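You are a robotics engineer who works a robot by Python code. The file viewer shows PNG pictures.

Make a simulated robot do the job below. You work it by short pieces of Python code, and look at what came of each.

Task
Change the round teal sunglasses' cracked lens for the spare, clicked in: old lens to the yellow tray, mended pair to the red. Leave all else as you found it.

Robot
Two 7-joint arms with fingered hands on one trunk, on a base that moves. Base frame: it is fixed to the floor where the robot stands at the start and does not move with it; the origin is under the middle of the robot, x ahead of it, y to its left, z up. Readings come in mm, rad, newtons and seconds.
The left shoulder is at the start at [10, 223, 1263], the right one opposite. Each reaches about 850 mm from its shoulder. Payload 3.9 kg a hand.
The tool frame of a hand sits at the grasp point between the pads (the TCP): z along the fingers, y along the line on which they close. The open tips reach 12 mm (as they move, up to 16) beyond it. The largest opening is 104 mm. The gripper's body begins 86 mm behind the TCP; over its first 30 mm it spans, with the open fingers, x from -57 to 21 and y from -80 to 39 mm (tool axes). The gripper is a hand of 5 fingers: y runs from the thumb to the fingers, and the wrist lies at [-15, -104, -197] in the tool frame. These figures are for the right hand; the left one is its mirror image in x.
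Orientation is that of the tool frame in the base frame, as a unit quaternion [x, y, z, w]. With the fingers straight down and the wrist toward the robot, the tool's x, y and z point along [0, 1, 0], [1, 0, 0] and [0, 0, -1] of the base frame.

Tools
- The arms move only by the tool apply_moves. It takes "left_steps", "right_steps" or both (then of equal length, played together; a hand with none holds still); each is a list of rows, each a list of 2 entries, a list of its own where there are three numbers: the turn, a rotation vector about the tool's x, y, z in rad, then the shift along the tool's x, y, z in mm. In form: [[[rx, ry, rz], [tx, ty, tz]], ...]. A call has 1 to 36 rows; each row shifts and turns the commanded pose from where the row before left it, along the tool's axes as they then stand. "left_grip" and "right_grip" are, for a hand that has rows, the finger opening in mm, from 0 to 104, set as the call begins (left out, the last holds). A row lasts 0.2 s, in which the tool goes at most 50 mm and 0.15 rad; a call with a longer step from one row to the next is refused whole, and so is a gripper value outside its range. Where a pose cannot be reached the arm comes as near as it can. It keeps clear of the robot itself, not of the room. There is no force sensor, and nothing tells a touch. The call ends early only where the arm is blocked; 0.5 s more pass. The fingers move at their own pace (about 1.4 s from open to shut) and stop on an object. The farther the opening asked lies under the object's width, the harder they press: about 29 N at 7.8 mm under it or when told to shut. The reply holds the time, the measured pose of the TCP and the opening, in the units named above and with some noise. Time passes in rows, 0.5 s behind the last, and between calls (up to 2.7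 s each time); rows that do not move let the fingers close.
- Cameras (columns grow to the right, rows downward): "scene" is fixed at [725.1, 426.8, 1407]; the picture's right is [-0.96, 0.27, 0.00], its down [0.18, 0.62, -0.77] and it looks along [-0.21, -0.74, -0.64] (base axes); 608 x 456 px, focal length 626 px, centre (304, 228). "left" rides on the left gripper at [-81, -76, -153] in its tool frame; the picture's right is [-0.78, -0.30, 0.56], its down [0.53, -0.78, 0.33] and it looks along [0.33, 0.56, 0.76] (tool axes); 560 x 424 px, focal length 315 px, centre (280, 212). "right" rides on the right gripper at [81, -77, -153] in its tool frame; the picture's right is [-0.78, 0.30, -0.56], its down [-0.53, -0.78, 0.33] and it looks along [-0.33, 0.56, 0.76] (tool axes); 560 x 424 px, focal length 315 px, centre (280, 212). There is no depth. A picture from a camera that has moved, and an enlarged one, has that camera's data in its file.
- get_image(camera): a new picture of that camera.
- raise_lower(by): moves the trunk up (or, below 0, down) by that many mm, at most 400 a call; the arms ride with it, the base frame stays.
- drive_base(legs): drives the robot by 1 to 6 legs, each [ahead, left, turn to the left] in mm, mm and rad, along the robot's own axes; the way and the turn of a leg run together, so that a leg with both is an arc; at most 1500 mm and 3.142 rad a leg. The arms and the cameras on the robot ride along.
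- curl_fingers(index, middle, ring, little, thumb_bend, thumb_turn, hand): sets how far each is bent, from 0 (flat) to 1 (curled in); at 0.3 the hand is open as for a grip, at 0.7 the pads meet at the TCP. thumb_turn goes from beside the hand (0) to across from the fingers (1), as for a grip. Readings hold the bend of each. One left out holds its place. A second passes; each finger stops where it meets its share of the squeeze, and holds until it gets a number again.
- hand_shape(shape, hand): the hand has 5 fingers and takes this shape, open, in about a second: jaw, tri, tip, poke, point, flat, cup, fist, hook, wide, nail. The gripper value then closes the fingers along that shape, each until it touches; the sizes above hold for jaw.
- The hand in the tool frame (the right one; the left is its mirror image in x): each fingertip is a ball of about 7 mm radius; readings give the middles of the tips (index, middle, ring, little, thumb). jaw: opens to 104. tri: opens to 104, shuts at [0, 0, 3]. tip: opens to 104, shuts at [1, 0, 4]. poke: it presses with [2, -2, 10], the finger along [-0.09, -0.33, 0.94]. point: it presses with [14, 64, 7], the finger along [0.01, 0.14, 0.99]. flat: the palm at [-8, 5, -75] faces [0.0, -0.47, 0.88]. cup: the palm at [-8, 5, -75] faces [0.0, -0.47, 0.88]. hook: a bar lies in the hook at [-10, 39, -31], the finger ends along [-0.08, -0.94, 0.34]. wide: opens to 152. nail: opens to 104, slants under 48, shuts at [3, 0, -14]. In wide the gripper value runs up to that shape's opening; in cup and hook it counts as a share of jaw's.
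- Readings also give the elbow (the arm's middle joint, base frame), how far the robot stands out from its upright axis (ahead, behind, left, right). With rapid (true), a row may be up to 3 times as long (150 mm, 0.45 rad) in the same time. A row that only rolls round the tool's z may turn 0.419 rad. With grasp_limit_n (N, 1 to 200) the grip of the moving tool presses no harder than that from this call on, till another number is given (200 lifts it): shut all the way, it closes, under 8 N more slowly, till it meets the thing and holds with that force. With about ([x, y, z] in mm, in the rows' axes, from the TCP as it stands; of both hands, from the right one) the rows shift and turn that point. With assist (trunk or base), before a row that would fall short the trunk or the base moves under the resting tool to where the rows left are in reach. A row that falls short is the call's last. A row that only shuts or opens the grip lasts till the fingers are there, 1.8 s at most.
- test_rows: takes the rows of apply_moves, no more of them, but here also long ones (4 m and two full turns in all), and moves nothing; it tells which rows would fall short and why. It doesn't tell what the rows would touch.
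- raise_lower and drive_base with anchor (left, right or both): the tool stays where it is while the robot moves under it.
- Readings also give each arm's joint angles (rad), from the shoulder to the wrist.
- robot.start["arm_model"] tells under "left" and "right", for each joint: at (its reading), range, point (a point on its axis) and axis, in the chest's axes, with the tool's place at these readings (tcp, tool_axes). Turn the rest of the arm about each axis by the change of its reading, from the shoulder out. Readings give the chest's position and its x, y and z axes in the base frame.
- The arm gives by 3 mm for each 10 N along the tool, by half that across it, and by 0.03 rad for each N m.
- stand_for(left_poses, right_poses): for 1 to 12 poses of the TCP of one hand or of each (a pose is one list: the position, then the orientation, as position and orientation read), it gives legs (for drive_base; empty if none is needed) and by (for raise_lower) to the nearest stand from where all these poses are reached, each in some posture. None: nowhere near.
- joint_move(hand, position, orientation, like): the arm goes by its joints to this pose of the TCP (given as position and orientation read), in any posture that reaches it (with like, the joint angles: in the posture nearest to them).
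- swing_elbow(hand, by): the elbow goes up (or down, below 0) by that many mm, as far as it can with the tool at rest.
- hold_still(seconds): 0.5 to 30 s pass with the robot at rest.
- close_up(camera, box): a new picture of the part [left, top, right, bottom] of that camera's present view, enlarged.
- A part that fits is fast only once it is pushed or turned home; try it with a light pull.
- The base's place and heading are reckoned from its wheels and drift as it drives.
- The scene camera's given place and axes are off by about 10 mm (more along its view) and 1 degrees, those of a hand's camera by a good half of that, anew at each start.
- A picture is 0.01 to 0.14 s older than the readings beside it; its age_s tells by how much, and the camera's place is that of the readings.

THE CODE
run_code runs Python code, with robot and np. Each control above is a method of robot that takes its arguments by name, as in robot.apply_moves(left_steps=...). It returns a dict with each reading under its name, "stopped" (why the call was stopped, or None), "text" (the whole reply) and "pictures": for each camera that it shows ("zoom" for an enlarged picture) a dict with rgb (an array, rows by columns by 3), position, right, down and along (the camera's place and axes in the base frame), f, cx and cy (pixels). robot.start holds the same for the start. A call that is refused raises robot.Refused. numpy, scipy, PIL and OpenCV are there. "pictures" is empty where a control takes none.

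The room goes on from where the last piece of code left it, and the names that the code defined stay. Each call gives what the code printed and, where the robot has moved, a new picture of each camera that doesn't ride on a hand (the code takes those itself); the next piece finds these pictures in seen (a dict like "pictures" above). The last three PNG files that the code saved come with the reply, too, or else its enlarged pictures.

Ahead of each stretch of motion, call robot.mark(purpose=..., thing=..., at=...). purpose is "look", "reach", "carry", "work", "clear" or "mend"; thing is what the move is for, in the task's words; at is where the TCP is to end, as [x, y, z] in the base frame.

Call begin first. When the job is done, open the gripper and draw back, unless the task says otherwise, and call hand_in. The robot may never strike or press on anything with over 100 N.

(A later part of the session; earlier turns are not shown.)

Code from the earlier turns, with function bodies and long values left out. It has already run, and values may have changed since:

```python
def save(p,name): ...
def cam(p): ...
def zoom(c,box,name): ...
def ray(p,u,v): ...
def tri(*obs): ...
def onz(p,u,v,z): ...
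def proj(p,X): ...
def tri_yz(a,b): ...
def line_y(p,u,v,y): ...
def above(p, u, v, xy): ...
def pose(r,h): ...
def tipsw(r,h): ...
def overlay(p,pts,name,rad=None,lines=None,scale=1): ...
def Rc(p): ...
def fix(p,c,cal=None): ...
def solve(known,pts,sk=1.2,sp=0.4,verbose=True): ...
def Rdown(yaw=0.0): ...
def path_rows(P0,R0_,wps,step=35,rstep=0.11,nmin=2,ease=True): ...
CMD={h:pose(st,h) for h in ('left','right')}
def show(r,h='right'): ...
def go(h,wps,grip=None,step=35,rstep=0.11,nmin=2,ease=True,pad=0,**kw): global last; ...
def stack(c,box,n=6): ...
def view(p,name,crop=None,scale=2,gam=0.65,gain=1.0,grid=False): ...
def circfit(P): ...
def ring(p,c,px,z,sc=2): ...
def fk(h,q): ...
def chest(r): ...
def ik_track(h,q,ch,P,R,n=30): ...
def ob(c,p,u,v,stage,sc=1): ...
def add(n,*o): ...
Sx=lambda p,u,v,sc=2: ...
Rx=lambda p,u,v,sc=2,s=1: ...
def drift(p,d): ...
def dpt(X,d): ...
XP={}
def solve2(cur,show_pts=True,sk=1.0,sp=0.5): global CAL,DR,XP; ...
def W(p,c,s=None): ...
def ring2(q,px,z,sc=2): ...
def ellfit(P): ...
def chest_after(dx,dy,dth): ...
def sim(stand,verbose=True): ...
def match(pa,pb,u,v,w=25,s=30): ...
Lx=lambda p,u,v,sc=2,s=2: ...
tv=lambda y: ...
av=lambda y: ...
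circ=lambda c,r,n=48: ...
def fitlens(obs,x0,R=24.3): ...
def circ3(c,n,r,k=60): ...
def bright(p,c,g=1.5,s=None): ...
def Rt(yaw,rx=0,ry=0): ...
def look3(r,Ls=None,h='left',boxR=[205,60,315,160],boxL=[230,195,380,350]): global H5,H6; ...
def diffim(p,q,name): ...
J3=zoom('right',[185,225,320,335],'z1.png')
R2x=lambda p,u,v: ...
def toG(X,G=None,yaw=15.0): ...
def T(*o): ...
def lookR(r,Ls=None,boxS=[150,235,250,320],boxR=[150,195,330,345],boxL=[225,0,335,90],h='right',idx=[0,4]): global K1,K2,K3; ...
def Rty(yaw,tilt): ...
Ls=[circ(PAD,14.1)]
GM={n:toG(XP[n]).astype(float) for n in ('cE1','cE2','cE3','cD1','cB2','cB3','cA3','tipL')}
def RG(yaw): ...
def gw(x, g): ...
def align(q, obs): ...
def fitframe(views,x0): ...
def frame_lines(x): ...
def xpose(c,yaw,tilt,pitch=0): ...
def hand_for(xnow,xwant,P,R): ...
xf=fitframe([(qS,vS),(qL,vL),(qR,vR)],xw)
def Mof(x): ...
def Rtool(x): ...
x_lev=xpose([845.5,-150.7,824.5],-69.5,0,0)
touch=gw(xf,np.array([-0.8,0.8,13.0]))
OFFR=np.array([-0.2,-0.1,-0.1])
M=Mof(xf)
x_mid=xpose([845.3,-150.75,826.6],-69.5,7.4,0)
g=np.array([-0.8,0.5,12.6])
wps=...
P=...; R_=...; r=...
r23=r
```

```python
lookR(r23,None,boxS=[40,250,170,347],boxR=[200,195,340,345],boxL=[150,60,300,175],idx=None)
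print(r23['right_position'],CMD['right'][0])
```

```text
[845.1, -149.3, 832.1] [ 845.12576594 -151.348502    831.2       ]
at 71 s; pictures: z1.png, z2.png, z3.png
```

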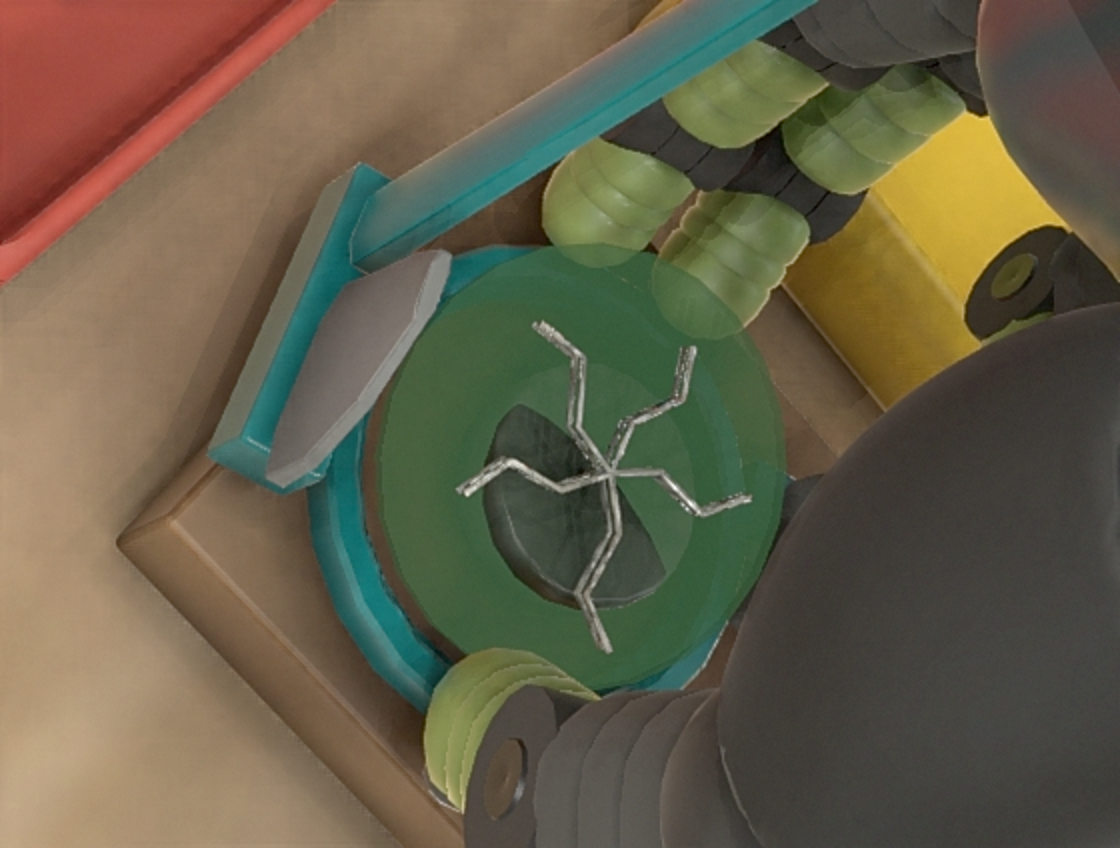

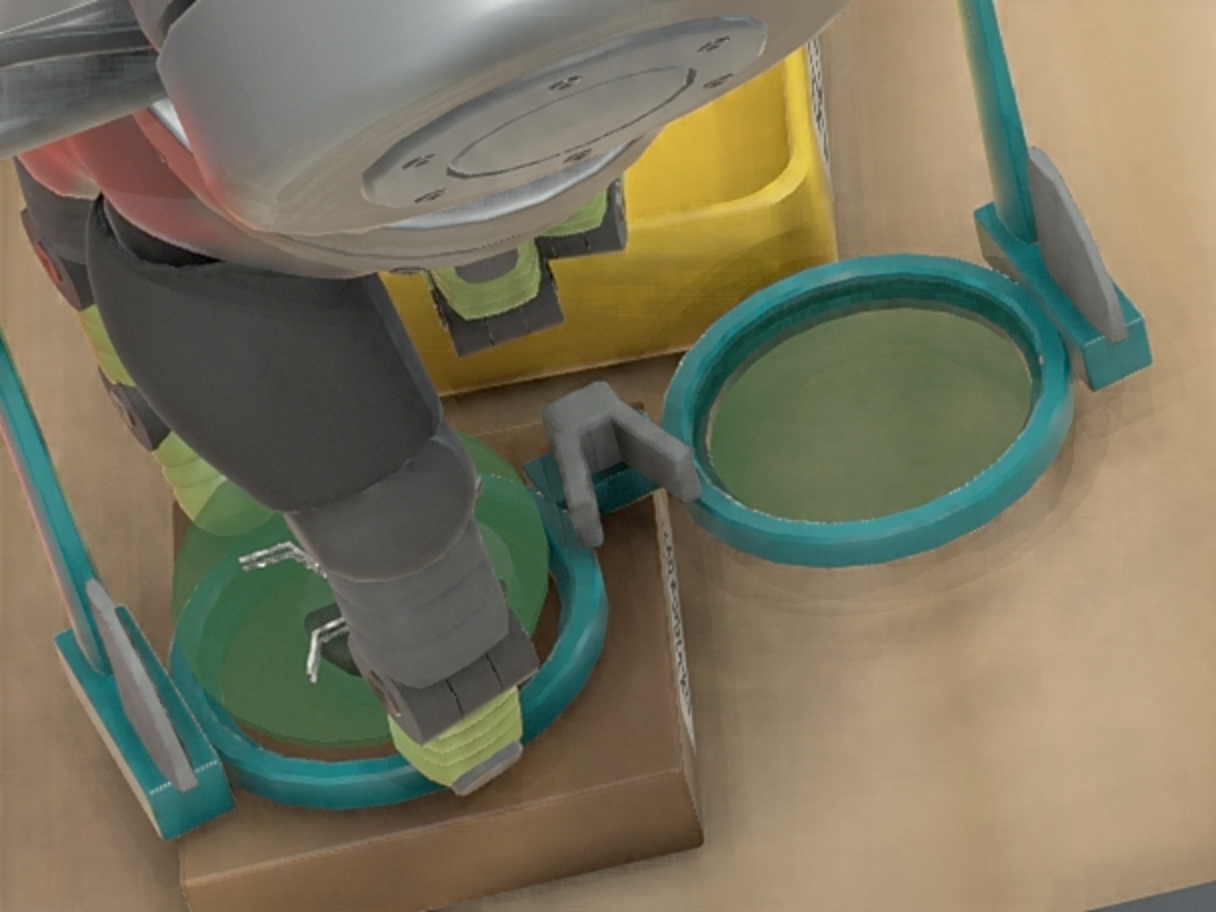

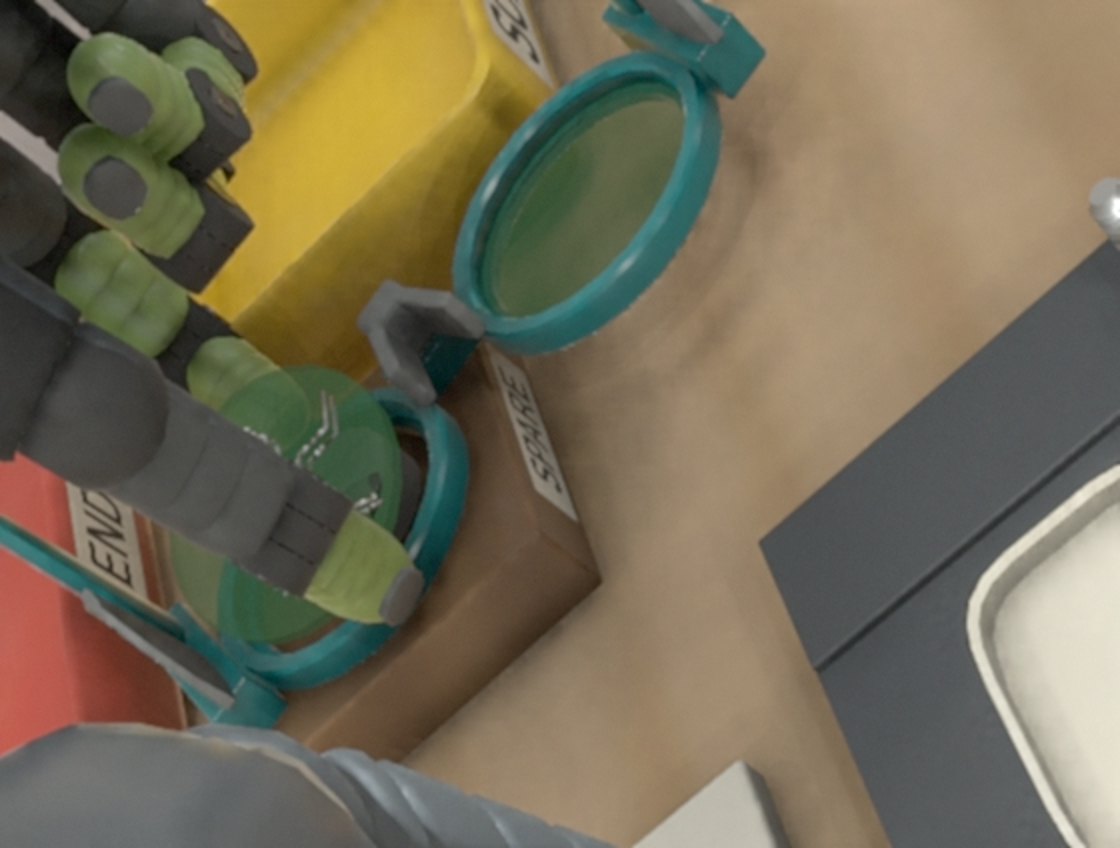

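```python
robot.mark(purpose='reach',thing='old lens',at=[845,-151,832])
r=robot.apply_moves(right_steps=[[[0,0,0],[0,0,0]]]*3,right_grip=58,grasp_limit_n=2.5); last=r; r24=r; show(r); print(r['right_fingertips'],tipsw(r,'right')[[0,1,4]].round(1))
```

```text
t 72.4 stopped None right [ 846.  -150.4  830.3] rot [ -0.09   0.09 -69.49] open 59.5 elbow [517.8, -176.8, 994.7] q [0.569, -0.014, -0.78, 1.325, -0.272, -1.752, 1.52]
[[9.2, 36.1, 4.2], [-8.6, 35.6, 4.4], [-25.5, -6.8, -54.8], [-35.9, -7.8, -62.0], [0.4, -38.1, 2.8]] [[ 867.3 -181.   826.1]
 [ 850.4 -186.8  825.9]
 [ 833.  -114.6  827.5]]
at 72 s; pictures: scene
```

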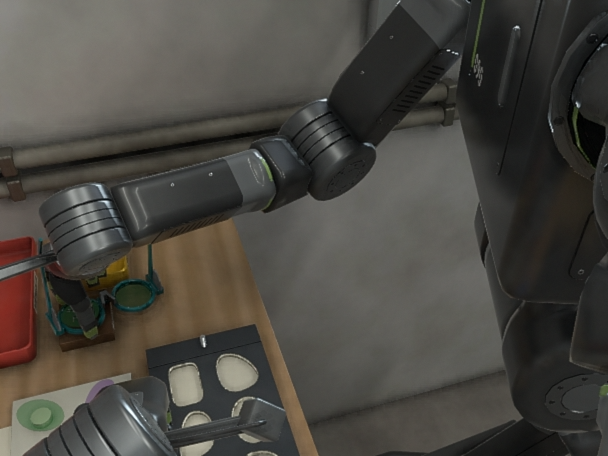

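```python
lookR(r24,[circ([845,-151,828.8],24.2)],boxS=[40,250,170,347],boxR=[200,195,340,345],boxL=[150,60,300,175],idx=[0,1,4])
```

```text
at 72 s; pictures: z1.png, z2.png, z3.png
```

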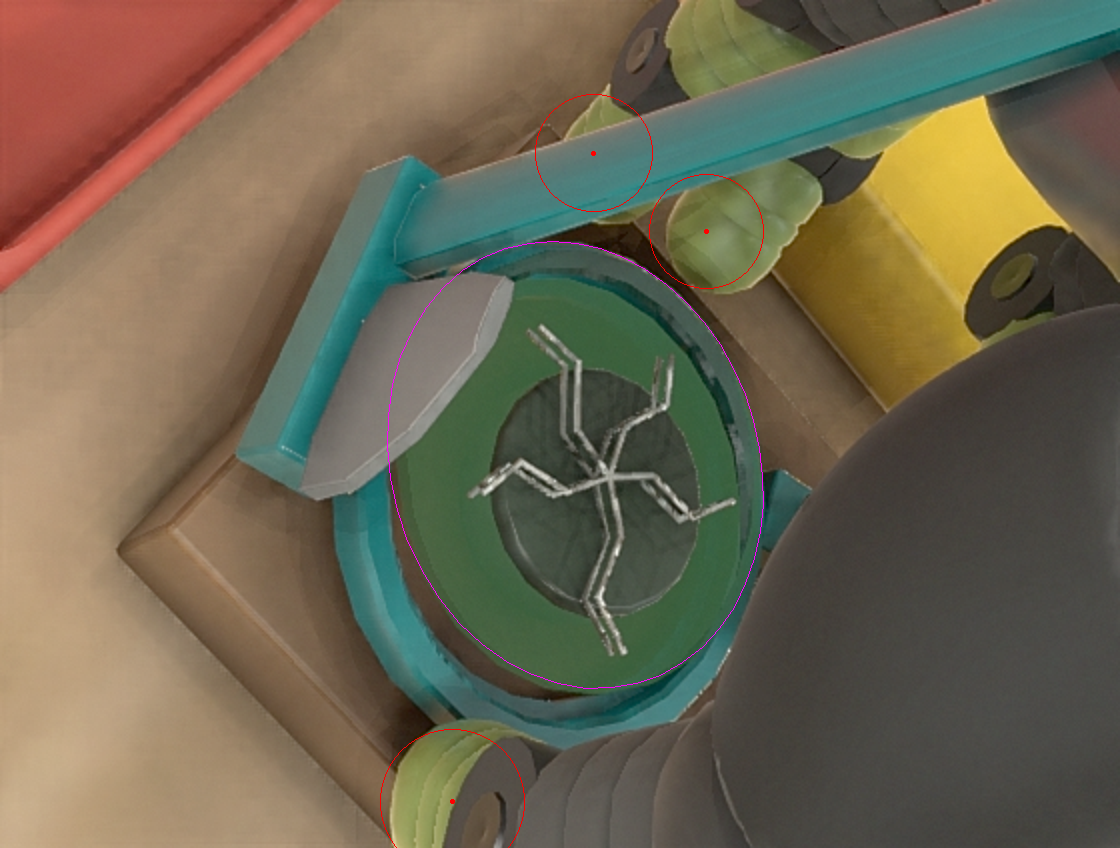

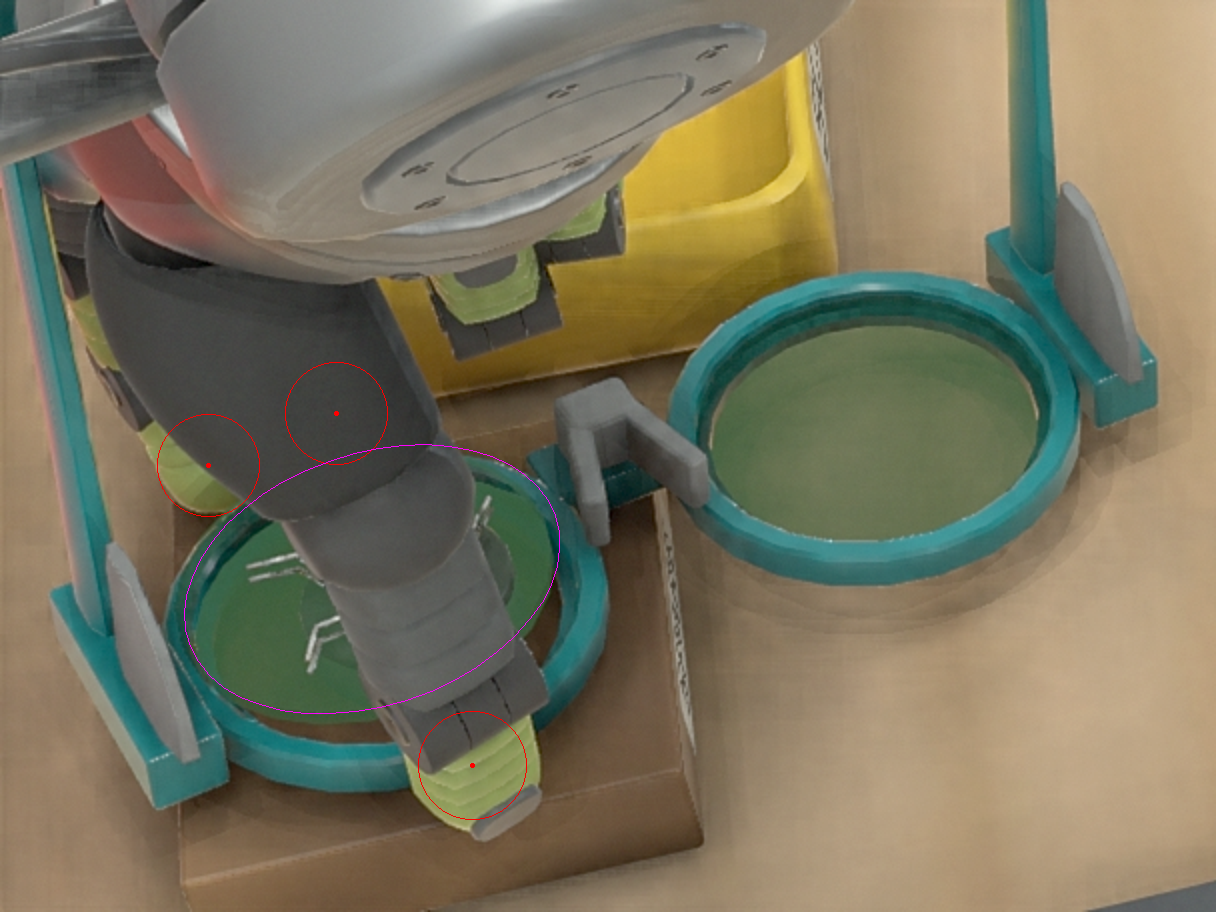

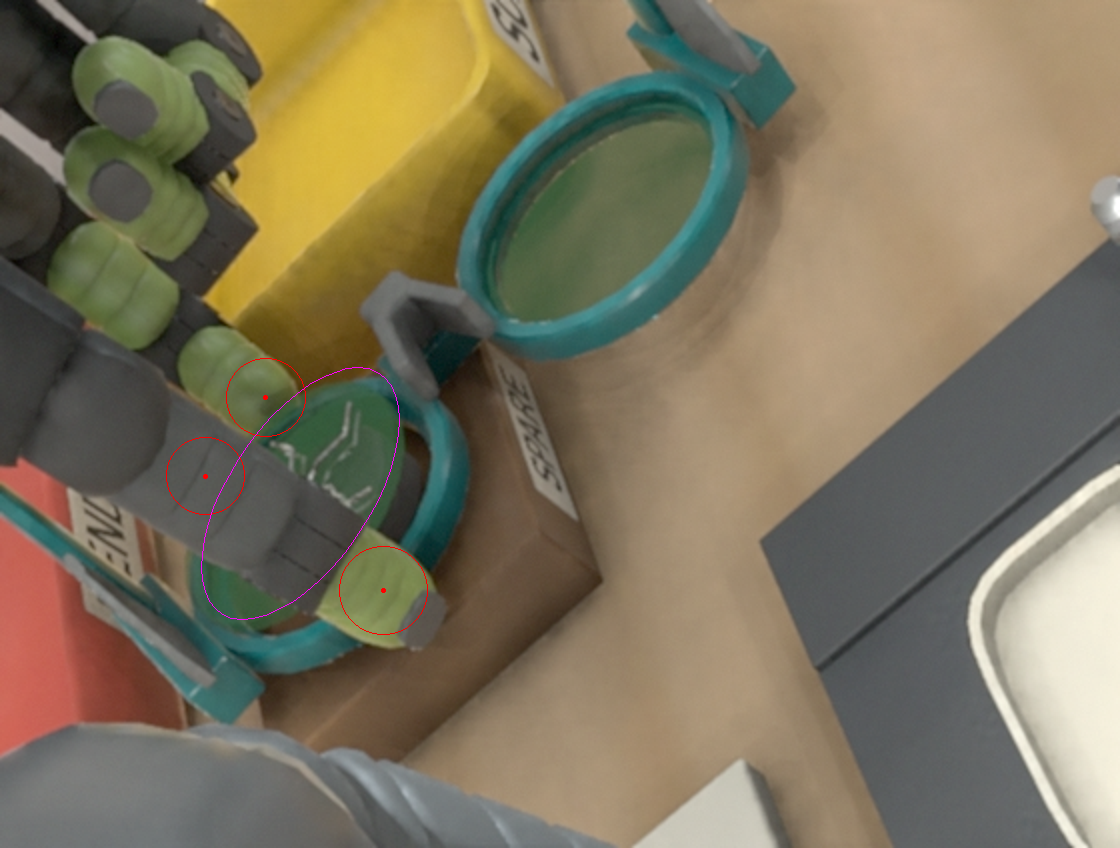

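```python
qS=W(K2,'scene'); qL=align(W(K3,'left'),[(XP['b_nl'],(543,536)),(XP['b_nl0'],(602,580))])
qR=align(W(K1,'right'),[(XP['b_fl'],(172,529))])
GM['cC3']=toG(onz(W(J3,'right'),477/2,299/2,805.6)); GM['cC2']=toG(onz(W(J3,'right'),522/2,345/2,804.8)); GM['cD3']=toG(onz(W(J3,'right'),390/2,496/2,805.2)); GM['cD2']=toG(onz(W(J3,'right'),445/2,462/2,804.6))
xl=fitframe([(qS,dict(cA3=(489,498),cC3=(247,568),cD2=(316,626),cD3=(307,663))),(qL,dict(cA3=(349,403),cB3=(272,444),cE3=(371,492))),(qR,dict(c0=(608,475),cB2=(667,406),cB3=(672,356),cA3=(735,501),cE2=(598,596),cE3=(624,652),cC3=(541,325),cD2=(520,461)))],x_lev)
print('lens edge centre',gw(xl,np.array([0,0,4.4])).round(1))
xf=fitframe([(qS,dict(Lo_m1=(149,762),Lo_m0=(158,809),Lo_p1=(50,591),Li_m1=(222,735),Li_m0=(229,782),Ri_m1=(1094,381),Ri_m0=(1098,429),Ro_m1=(1157,360),Ro_m0=(1156,408))),
 (qL,dict(Lo_m0=(229,725),Li_m0=(264,688),Ri_m0=(757,128),Ro_m0=(795,89))),(qR,dict(Lo_p1=(409,156),Lo_m1=(276,447),Lo_m0=(237,455),br_p=(778,470)))],x_lev)
print(CMD['right'][0])
```

```text
align [ 0.21 -0.03] res [-1.  -0.7  1.   0.7]
align [ 0.16 -0.77] res [0. 0.]
centre [ 846.3 -149.2  825.5] yaw -66.3 a rises 1.9 t rises 2.7 res [-0.5  0.4 -0.3  0.3 -0.1  0.8 -0.5  0.4  0.1  1.2  0.6  1.1  0.1  0.7
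  0.6 -0.1  0.8 -0.2  0.9 -0.5  1.  -0.1  0.5  0.4  0.7  0.4  0.5 -0.2
  0.4 -0.1]
lens edge centre [ 846.  -149.1  829.9]
centre [ 844.7 -147.9  820.8] yaw -68.3 a rises 5.7 t rises 2.3 res [ 0.  -0.3  0.2 -0.1  0.4  0.7 -0.8 -0.2 -0.5 -0.1  0.3  0.   0.1 -0.1
 -0.7 -0.1 -0.3 -0.3  0.2  1.   0.1  0.7  0.5  0.3 -0.1  0.3  0.2 -0.1
  0.7 -0.   0.3  0.3  1.7  0.4]
[ 845.12576594 -151.348502    831.2       ]
at 72 s; pictures: none, as the robot has not moved
```

```python
import inspect
print(xl, xf)
lookR(last,None,boxS=[40,250,170,347],boxR=[200,195,340,345],boxL=[150,60,300,175],h='right',idx=[0,1,4])
print(tipsw(last,'right').round(1))
```

```text
[ 8.46265208e+02 -1.49245904e+02  8.25469204e+02  2.09512860e-03
 -6.06944588e-02 -1.15681268e+00] [ 8.44695122e+02 -1.47924269e+02  8.20783400e+02  6.43001994e-02
 -9.47309494e-02 -1.18941932e+00]
[[ 867.3 -181.   826.1]
 [ 850.4 -186.8  825.9]
 [ 819.8 -152.9  885.2]
 [ 809.8 -155.6  892.4]
 [ 833.  -114.6  827.5]]
at 72 s; pictures: z1.png, z2.png, z3.png
```

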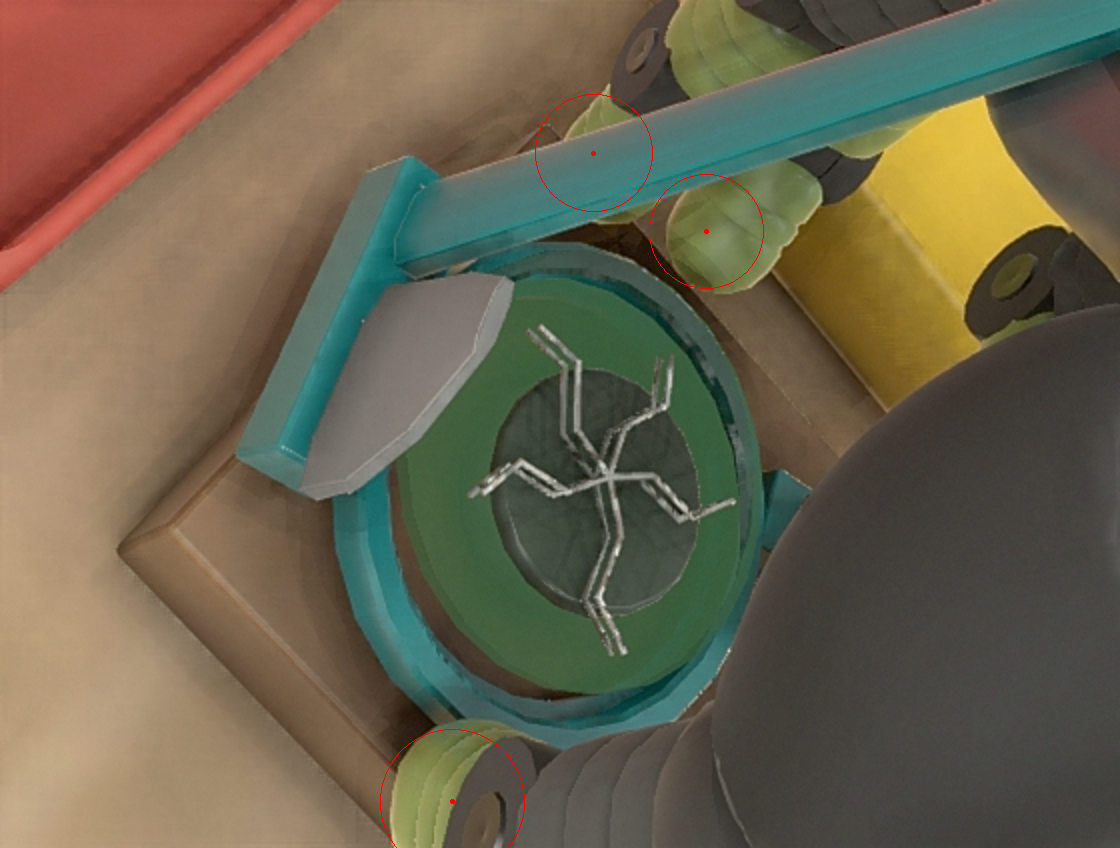

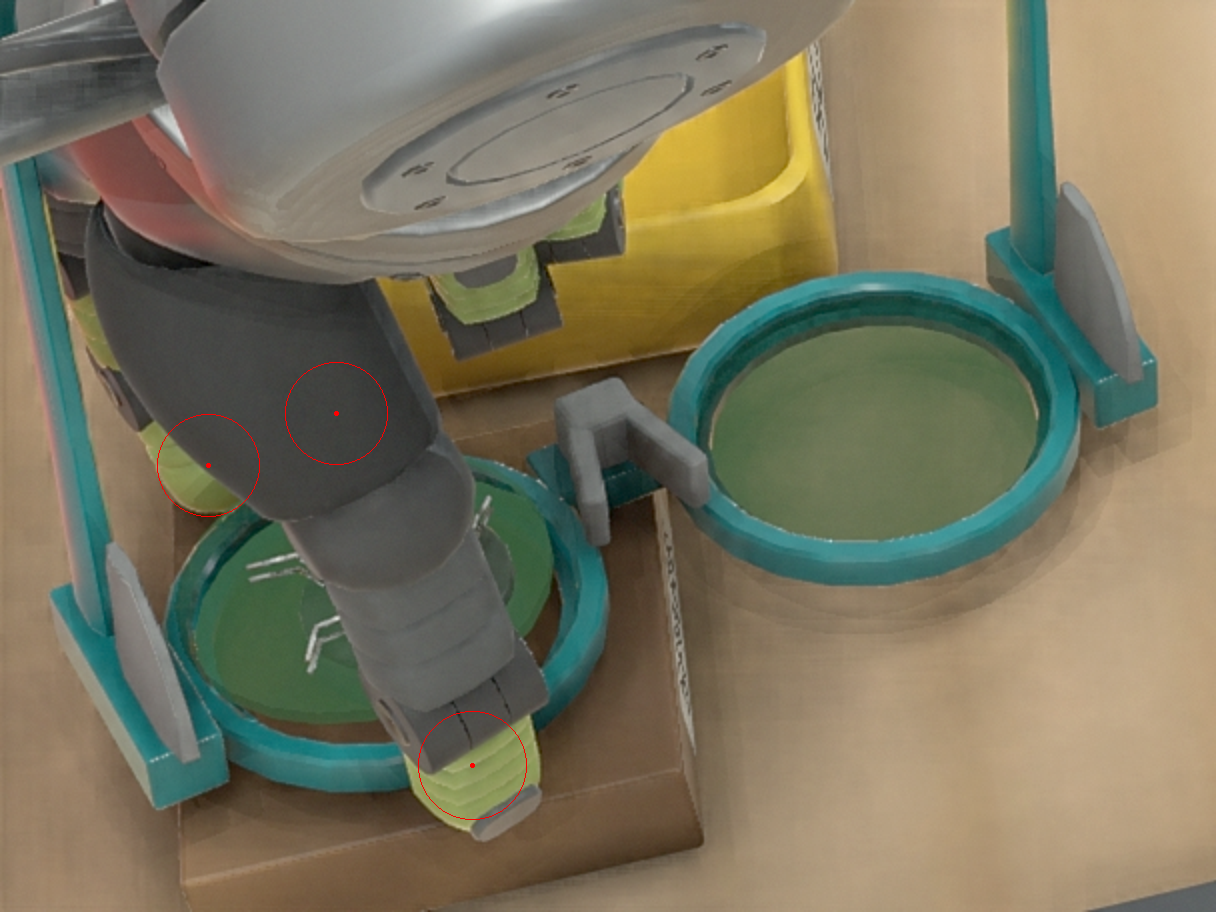

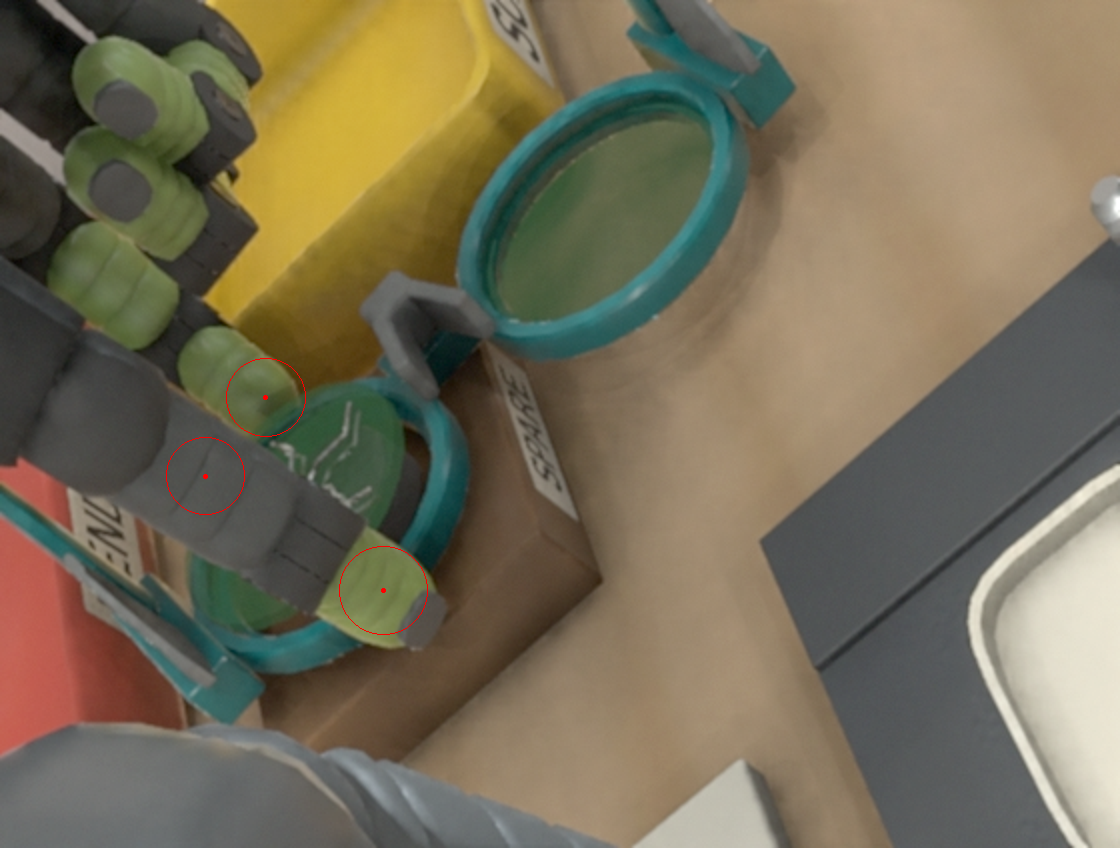

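```python
robot.mark(purpose='reach',thing='old (cracked) lens',at=[846,-150.5,833.3])
P=CMD['right'][0]+np.array([0,0,3.3])
r=go('right',[(P,Rt(-69.5,-1))],grip=53,pad=2,grasp_limit_n=2.5)
print(tipsw(r,'right').round(1))
lookR(last,None,boxS=[40,250,170,347],boxR=[200,195,340,345],boxL=[150,60,300,175],h='right',idx=[0,1,4])
```

```text
t 73.3 stopped None right [ 845.2 -151.5  834.5] rot [ -0.35  -0.69 -69.6 ] open 52.5 elbow [517.8, -176.8, 994.7] q [0.569, -0.014, -0.785, 1.337, -0.283, -1.763, 1.522]
 err [ 0.1 -0.2  0. ] 4 rows
[[ 865.6 -180.   831.1]
 [ 848.1 -186.5  830.8]
 [ 819.1 -153.3  890.1]
 [ 808.5 -156.   896.3]
 [ 833.5 -120.3  830.9]]
at 73 s; pictures: scene, z1.png, z2.png, z3.png
```

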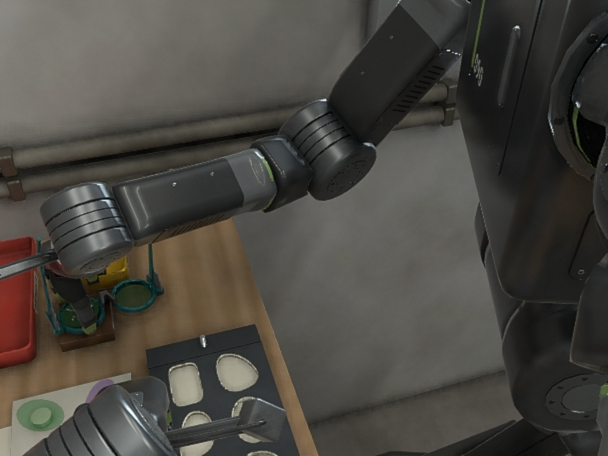

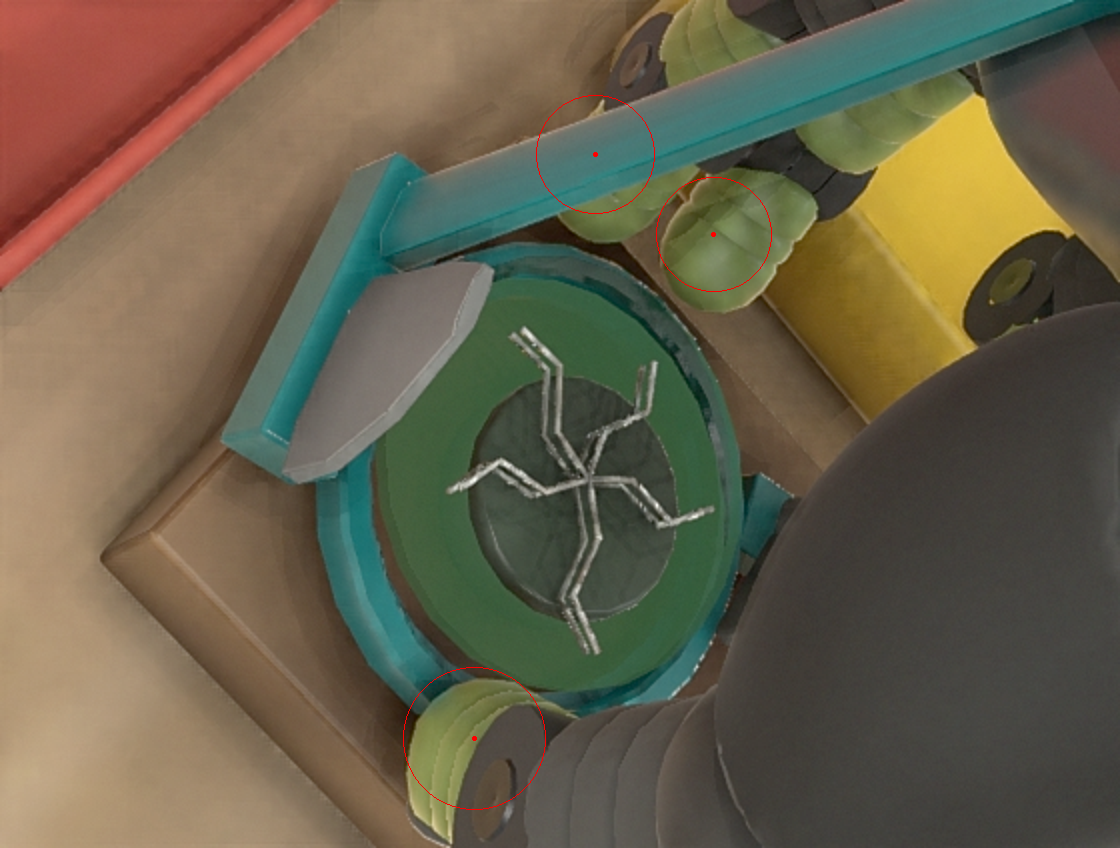

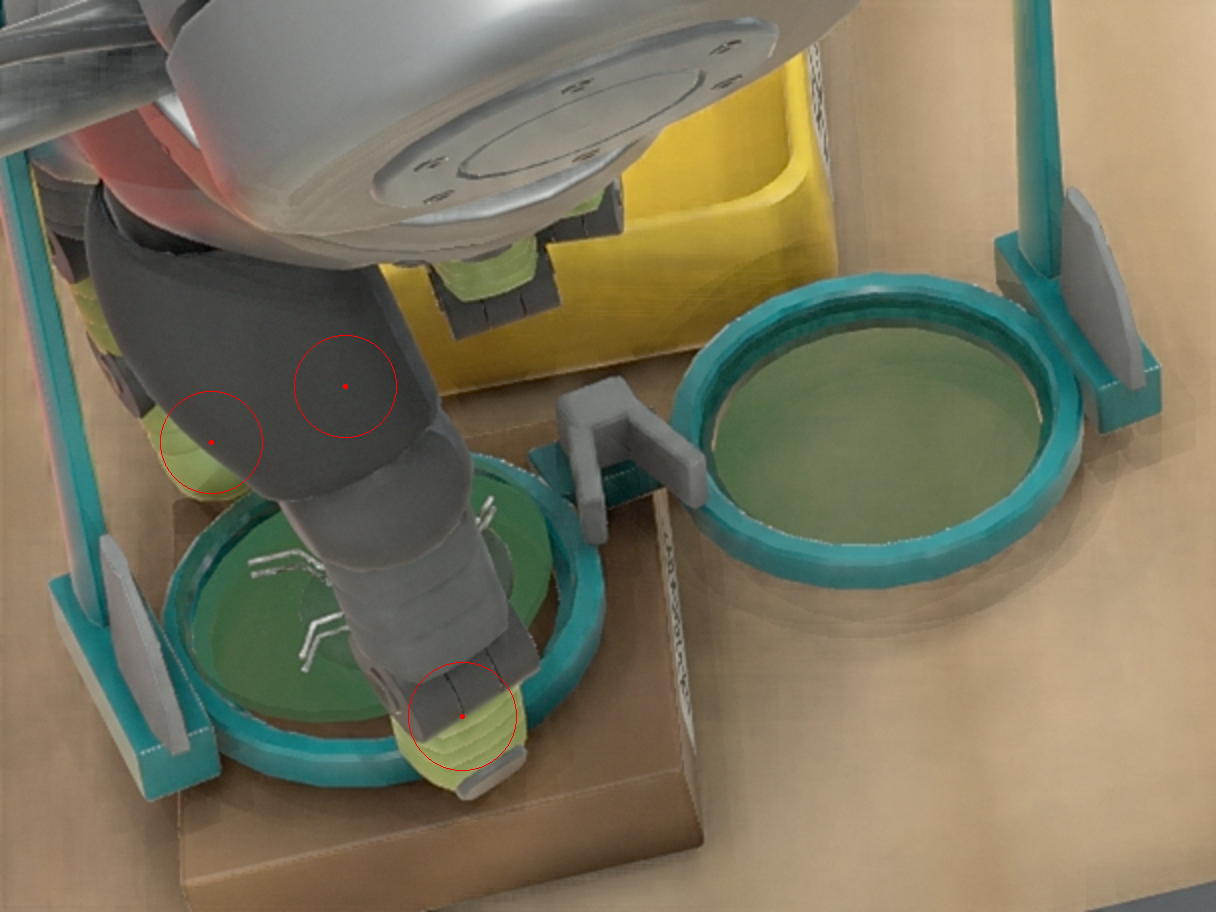

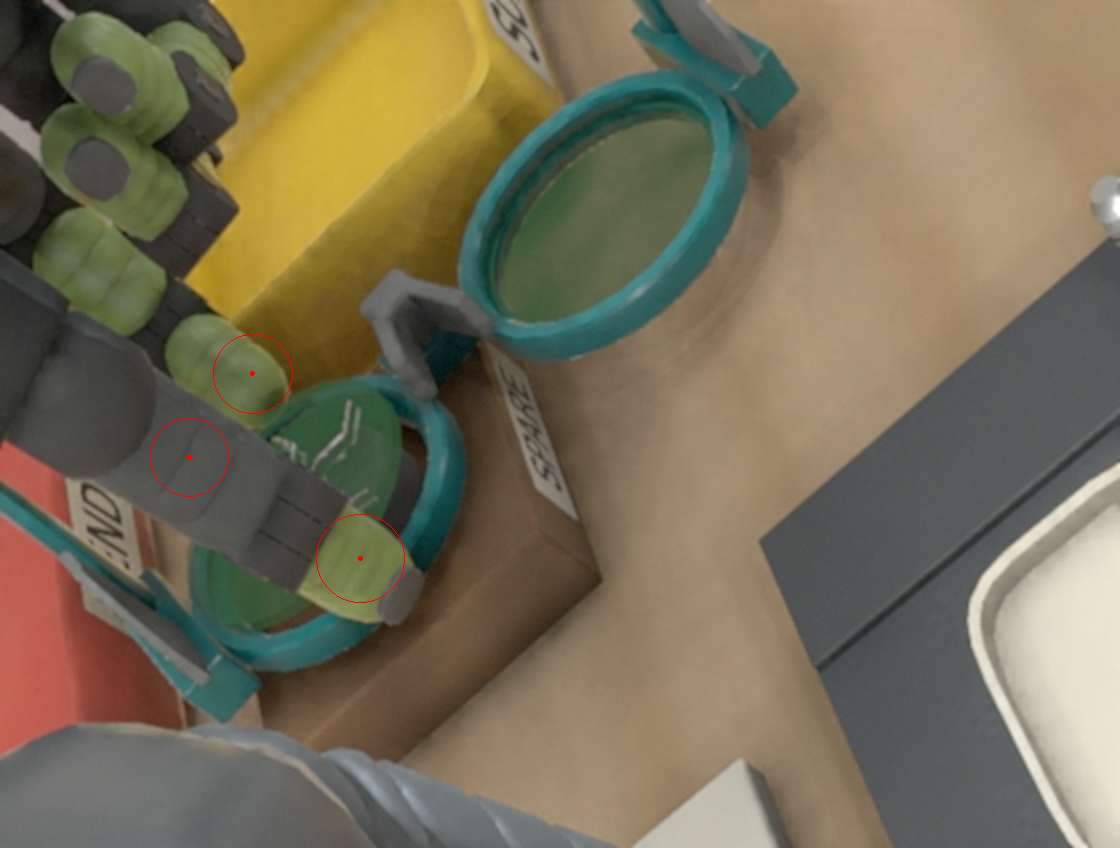

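```python
P=CMD['right'][0]+np.array([0.1,1.0,-1.2])
r=go('right',[(P,Rt(-69.5,-1))],grip=50,pad=1)
print(tipsw(r,'right').round(1))
lookR(last,None,boxS=[40,250,170,347],boxR=[200,195,340,345],boxL=[150,60,300,175],h='right',idx=[0,1,4])
```

```text
t 74.2 stopped None right [ 844.4 -149.2  833. ] rot [ -0.52  -0.52 -69.49] open 50.0 elbow [519.2, -173.9, 994.2] q [0.567, -0.016, -0.787, 1.333, -0.284, -1.763, 1.524]
 err [-0.8  1.1 -0.3] 3 rows
[[ 864.1 -175.6  829.4]
 [ 846.9 -182.5  829.7]
 [ 818.2 -150.9  888.9]
 [ 807.9 -153.7  895. ]
 [ 832.6 -118.   829.4]]
at 74 s; pictures: scene, z1.png, z2.png, z3.png
```

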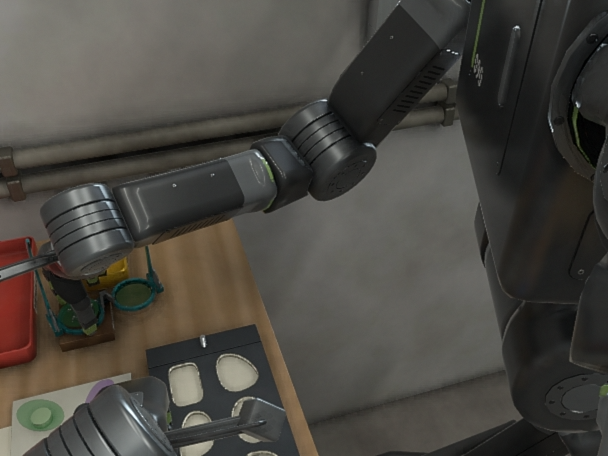

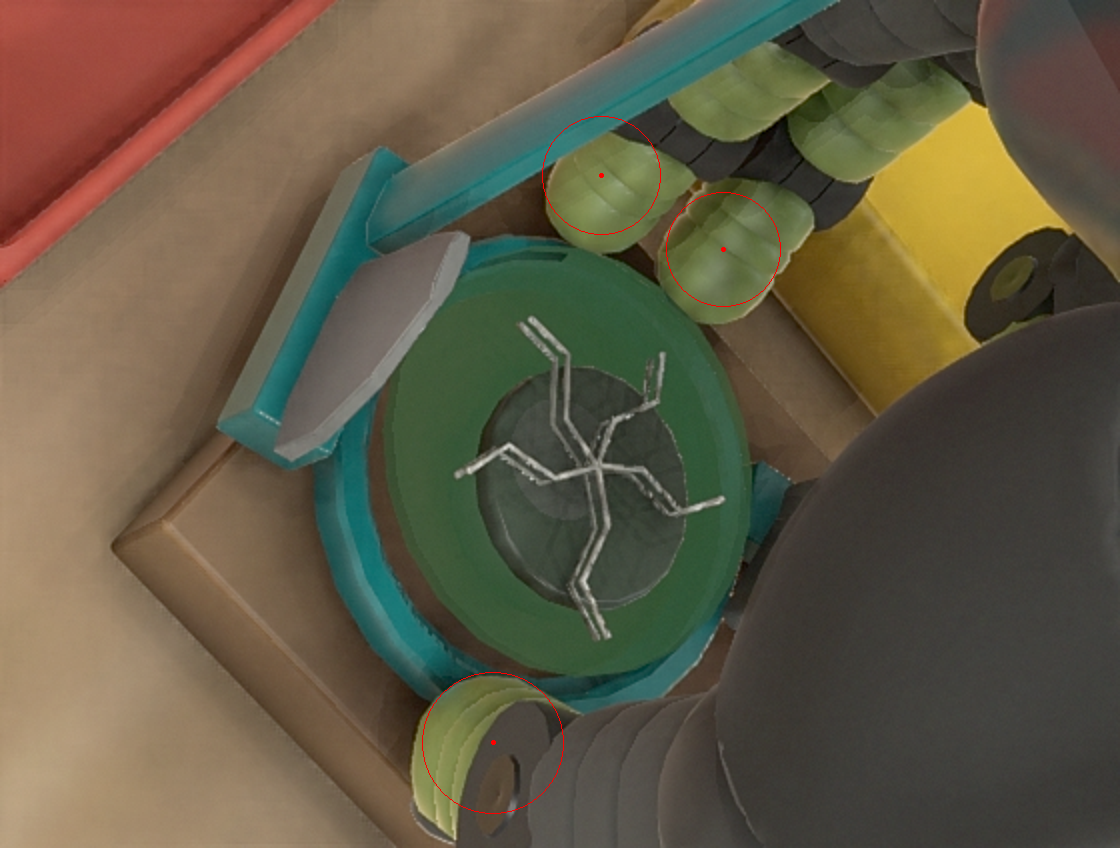

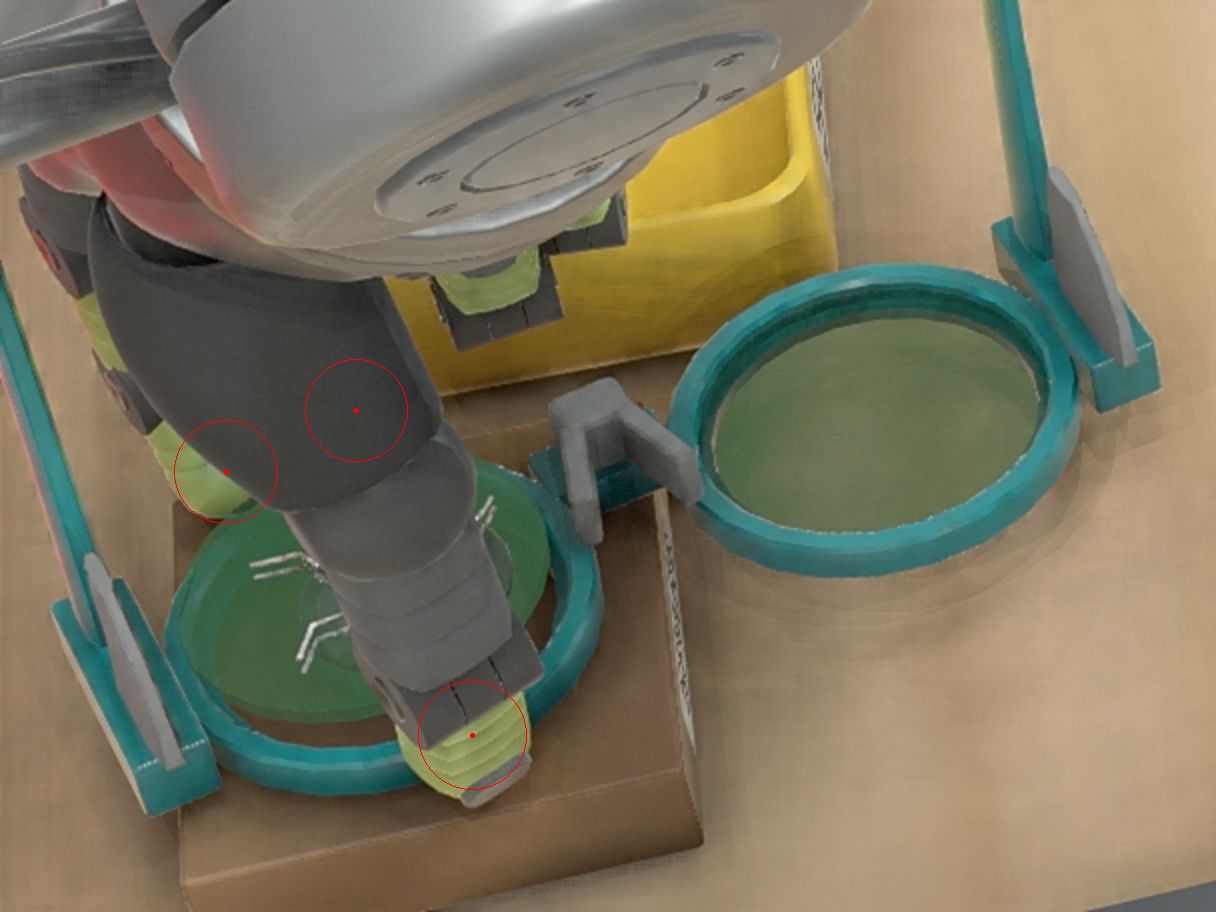

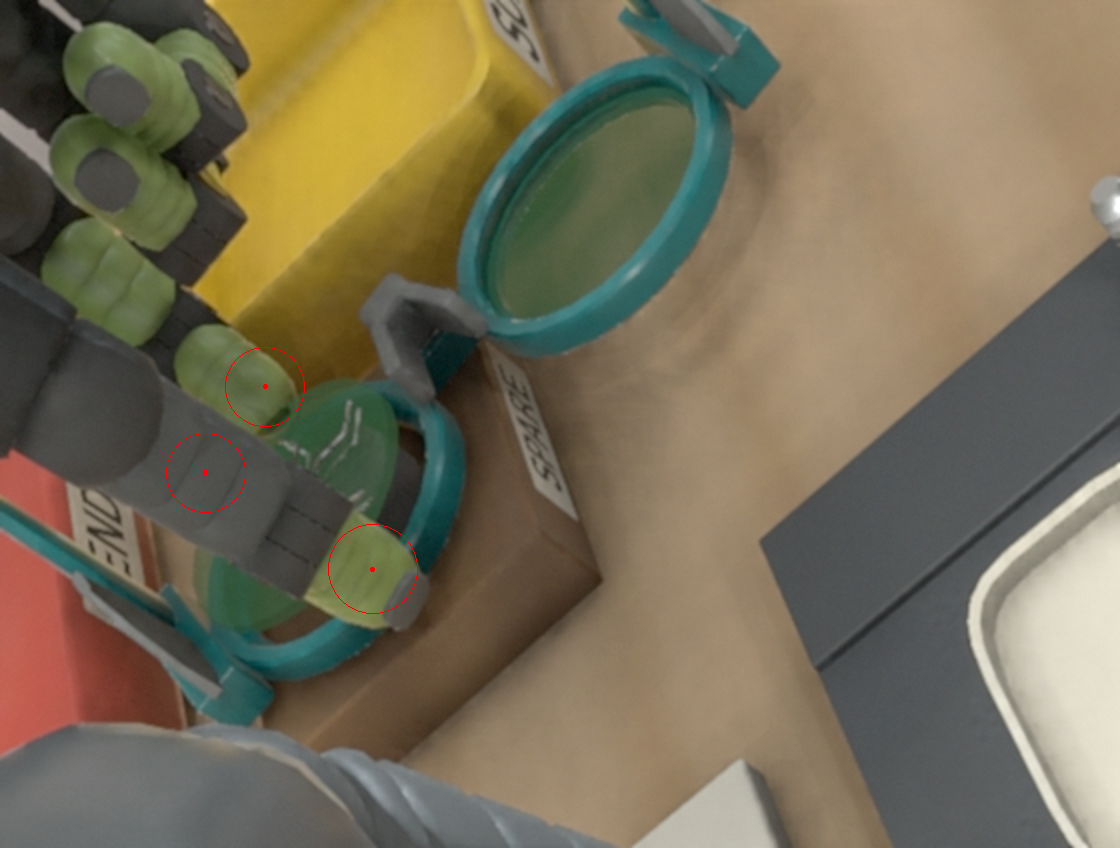

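```python
r=go('right',[CMD['right']],grip=42,pad=2,grasp_limit_n=2.5)
print(tipsw(r,'right').round(1))
lookR(last,None,boxS=[40,250,170,347],boxR=[200,195,340,345],boxL=[150,60,300,175],h='right',idx=[0,1,4])
```

```text
t 75.8 stopped None right [ 844.4 -149.1  833.1] rot [ -0.52  -0.52 -69.49] open 44.2 elbow [519.2, -173.9, 994.2] q [0.567, -0.016, -0.787, 1.333, -0.284, -1.763, 1.524]
 err [-0.8  1.2 -0.2] 4 rows
[[ 863.1 -173.3  829.8]
 [ 846.1 -179.   829.7]
 [ 818.9 -152.   893.4]
 [ 807.4 -153.2  897.9]
 [ 833.5 -120.8  829.8]]
at 76 s; pictures: scene, z1.png, z2.png, z3.png
```

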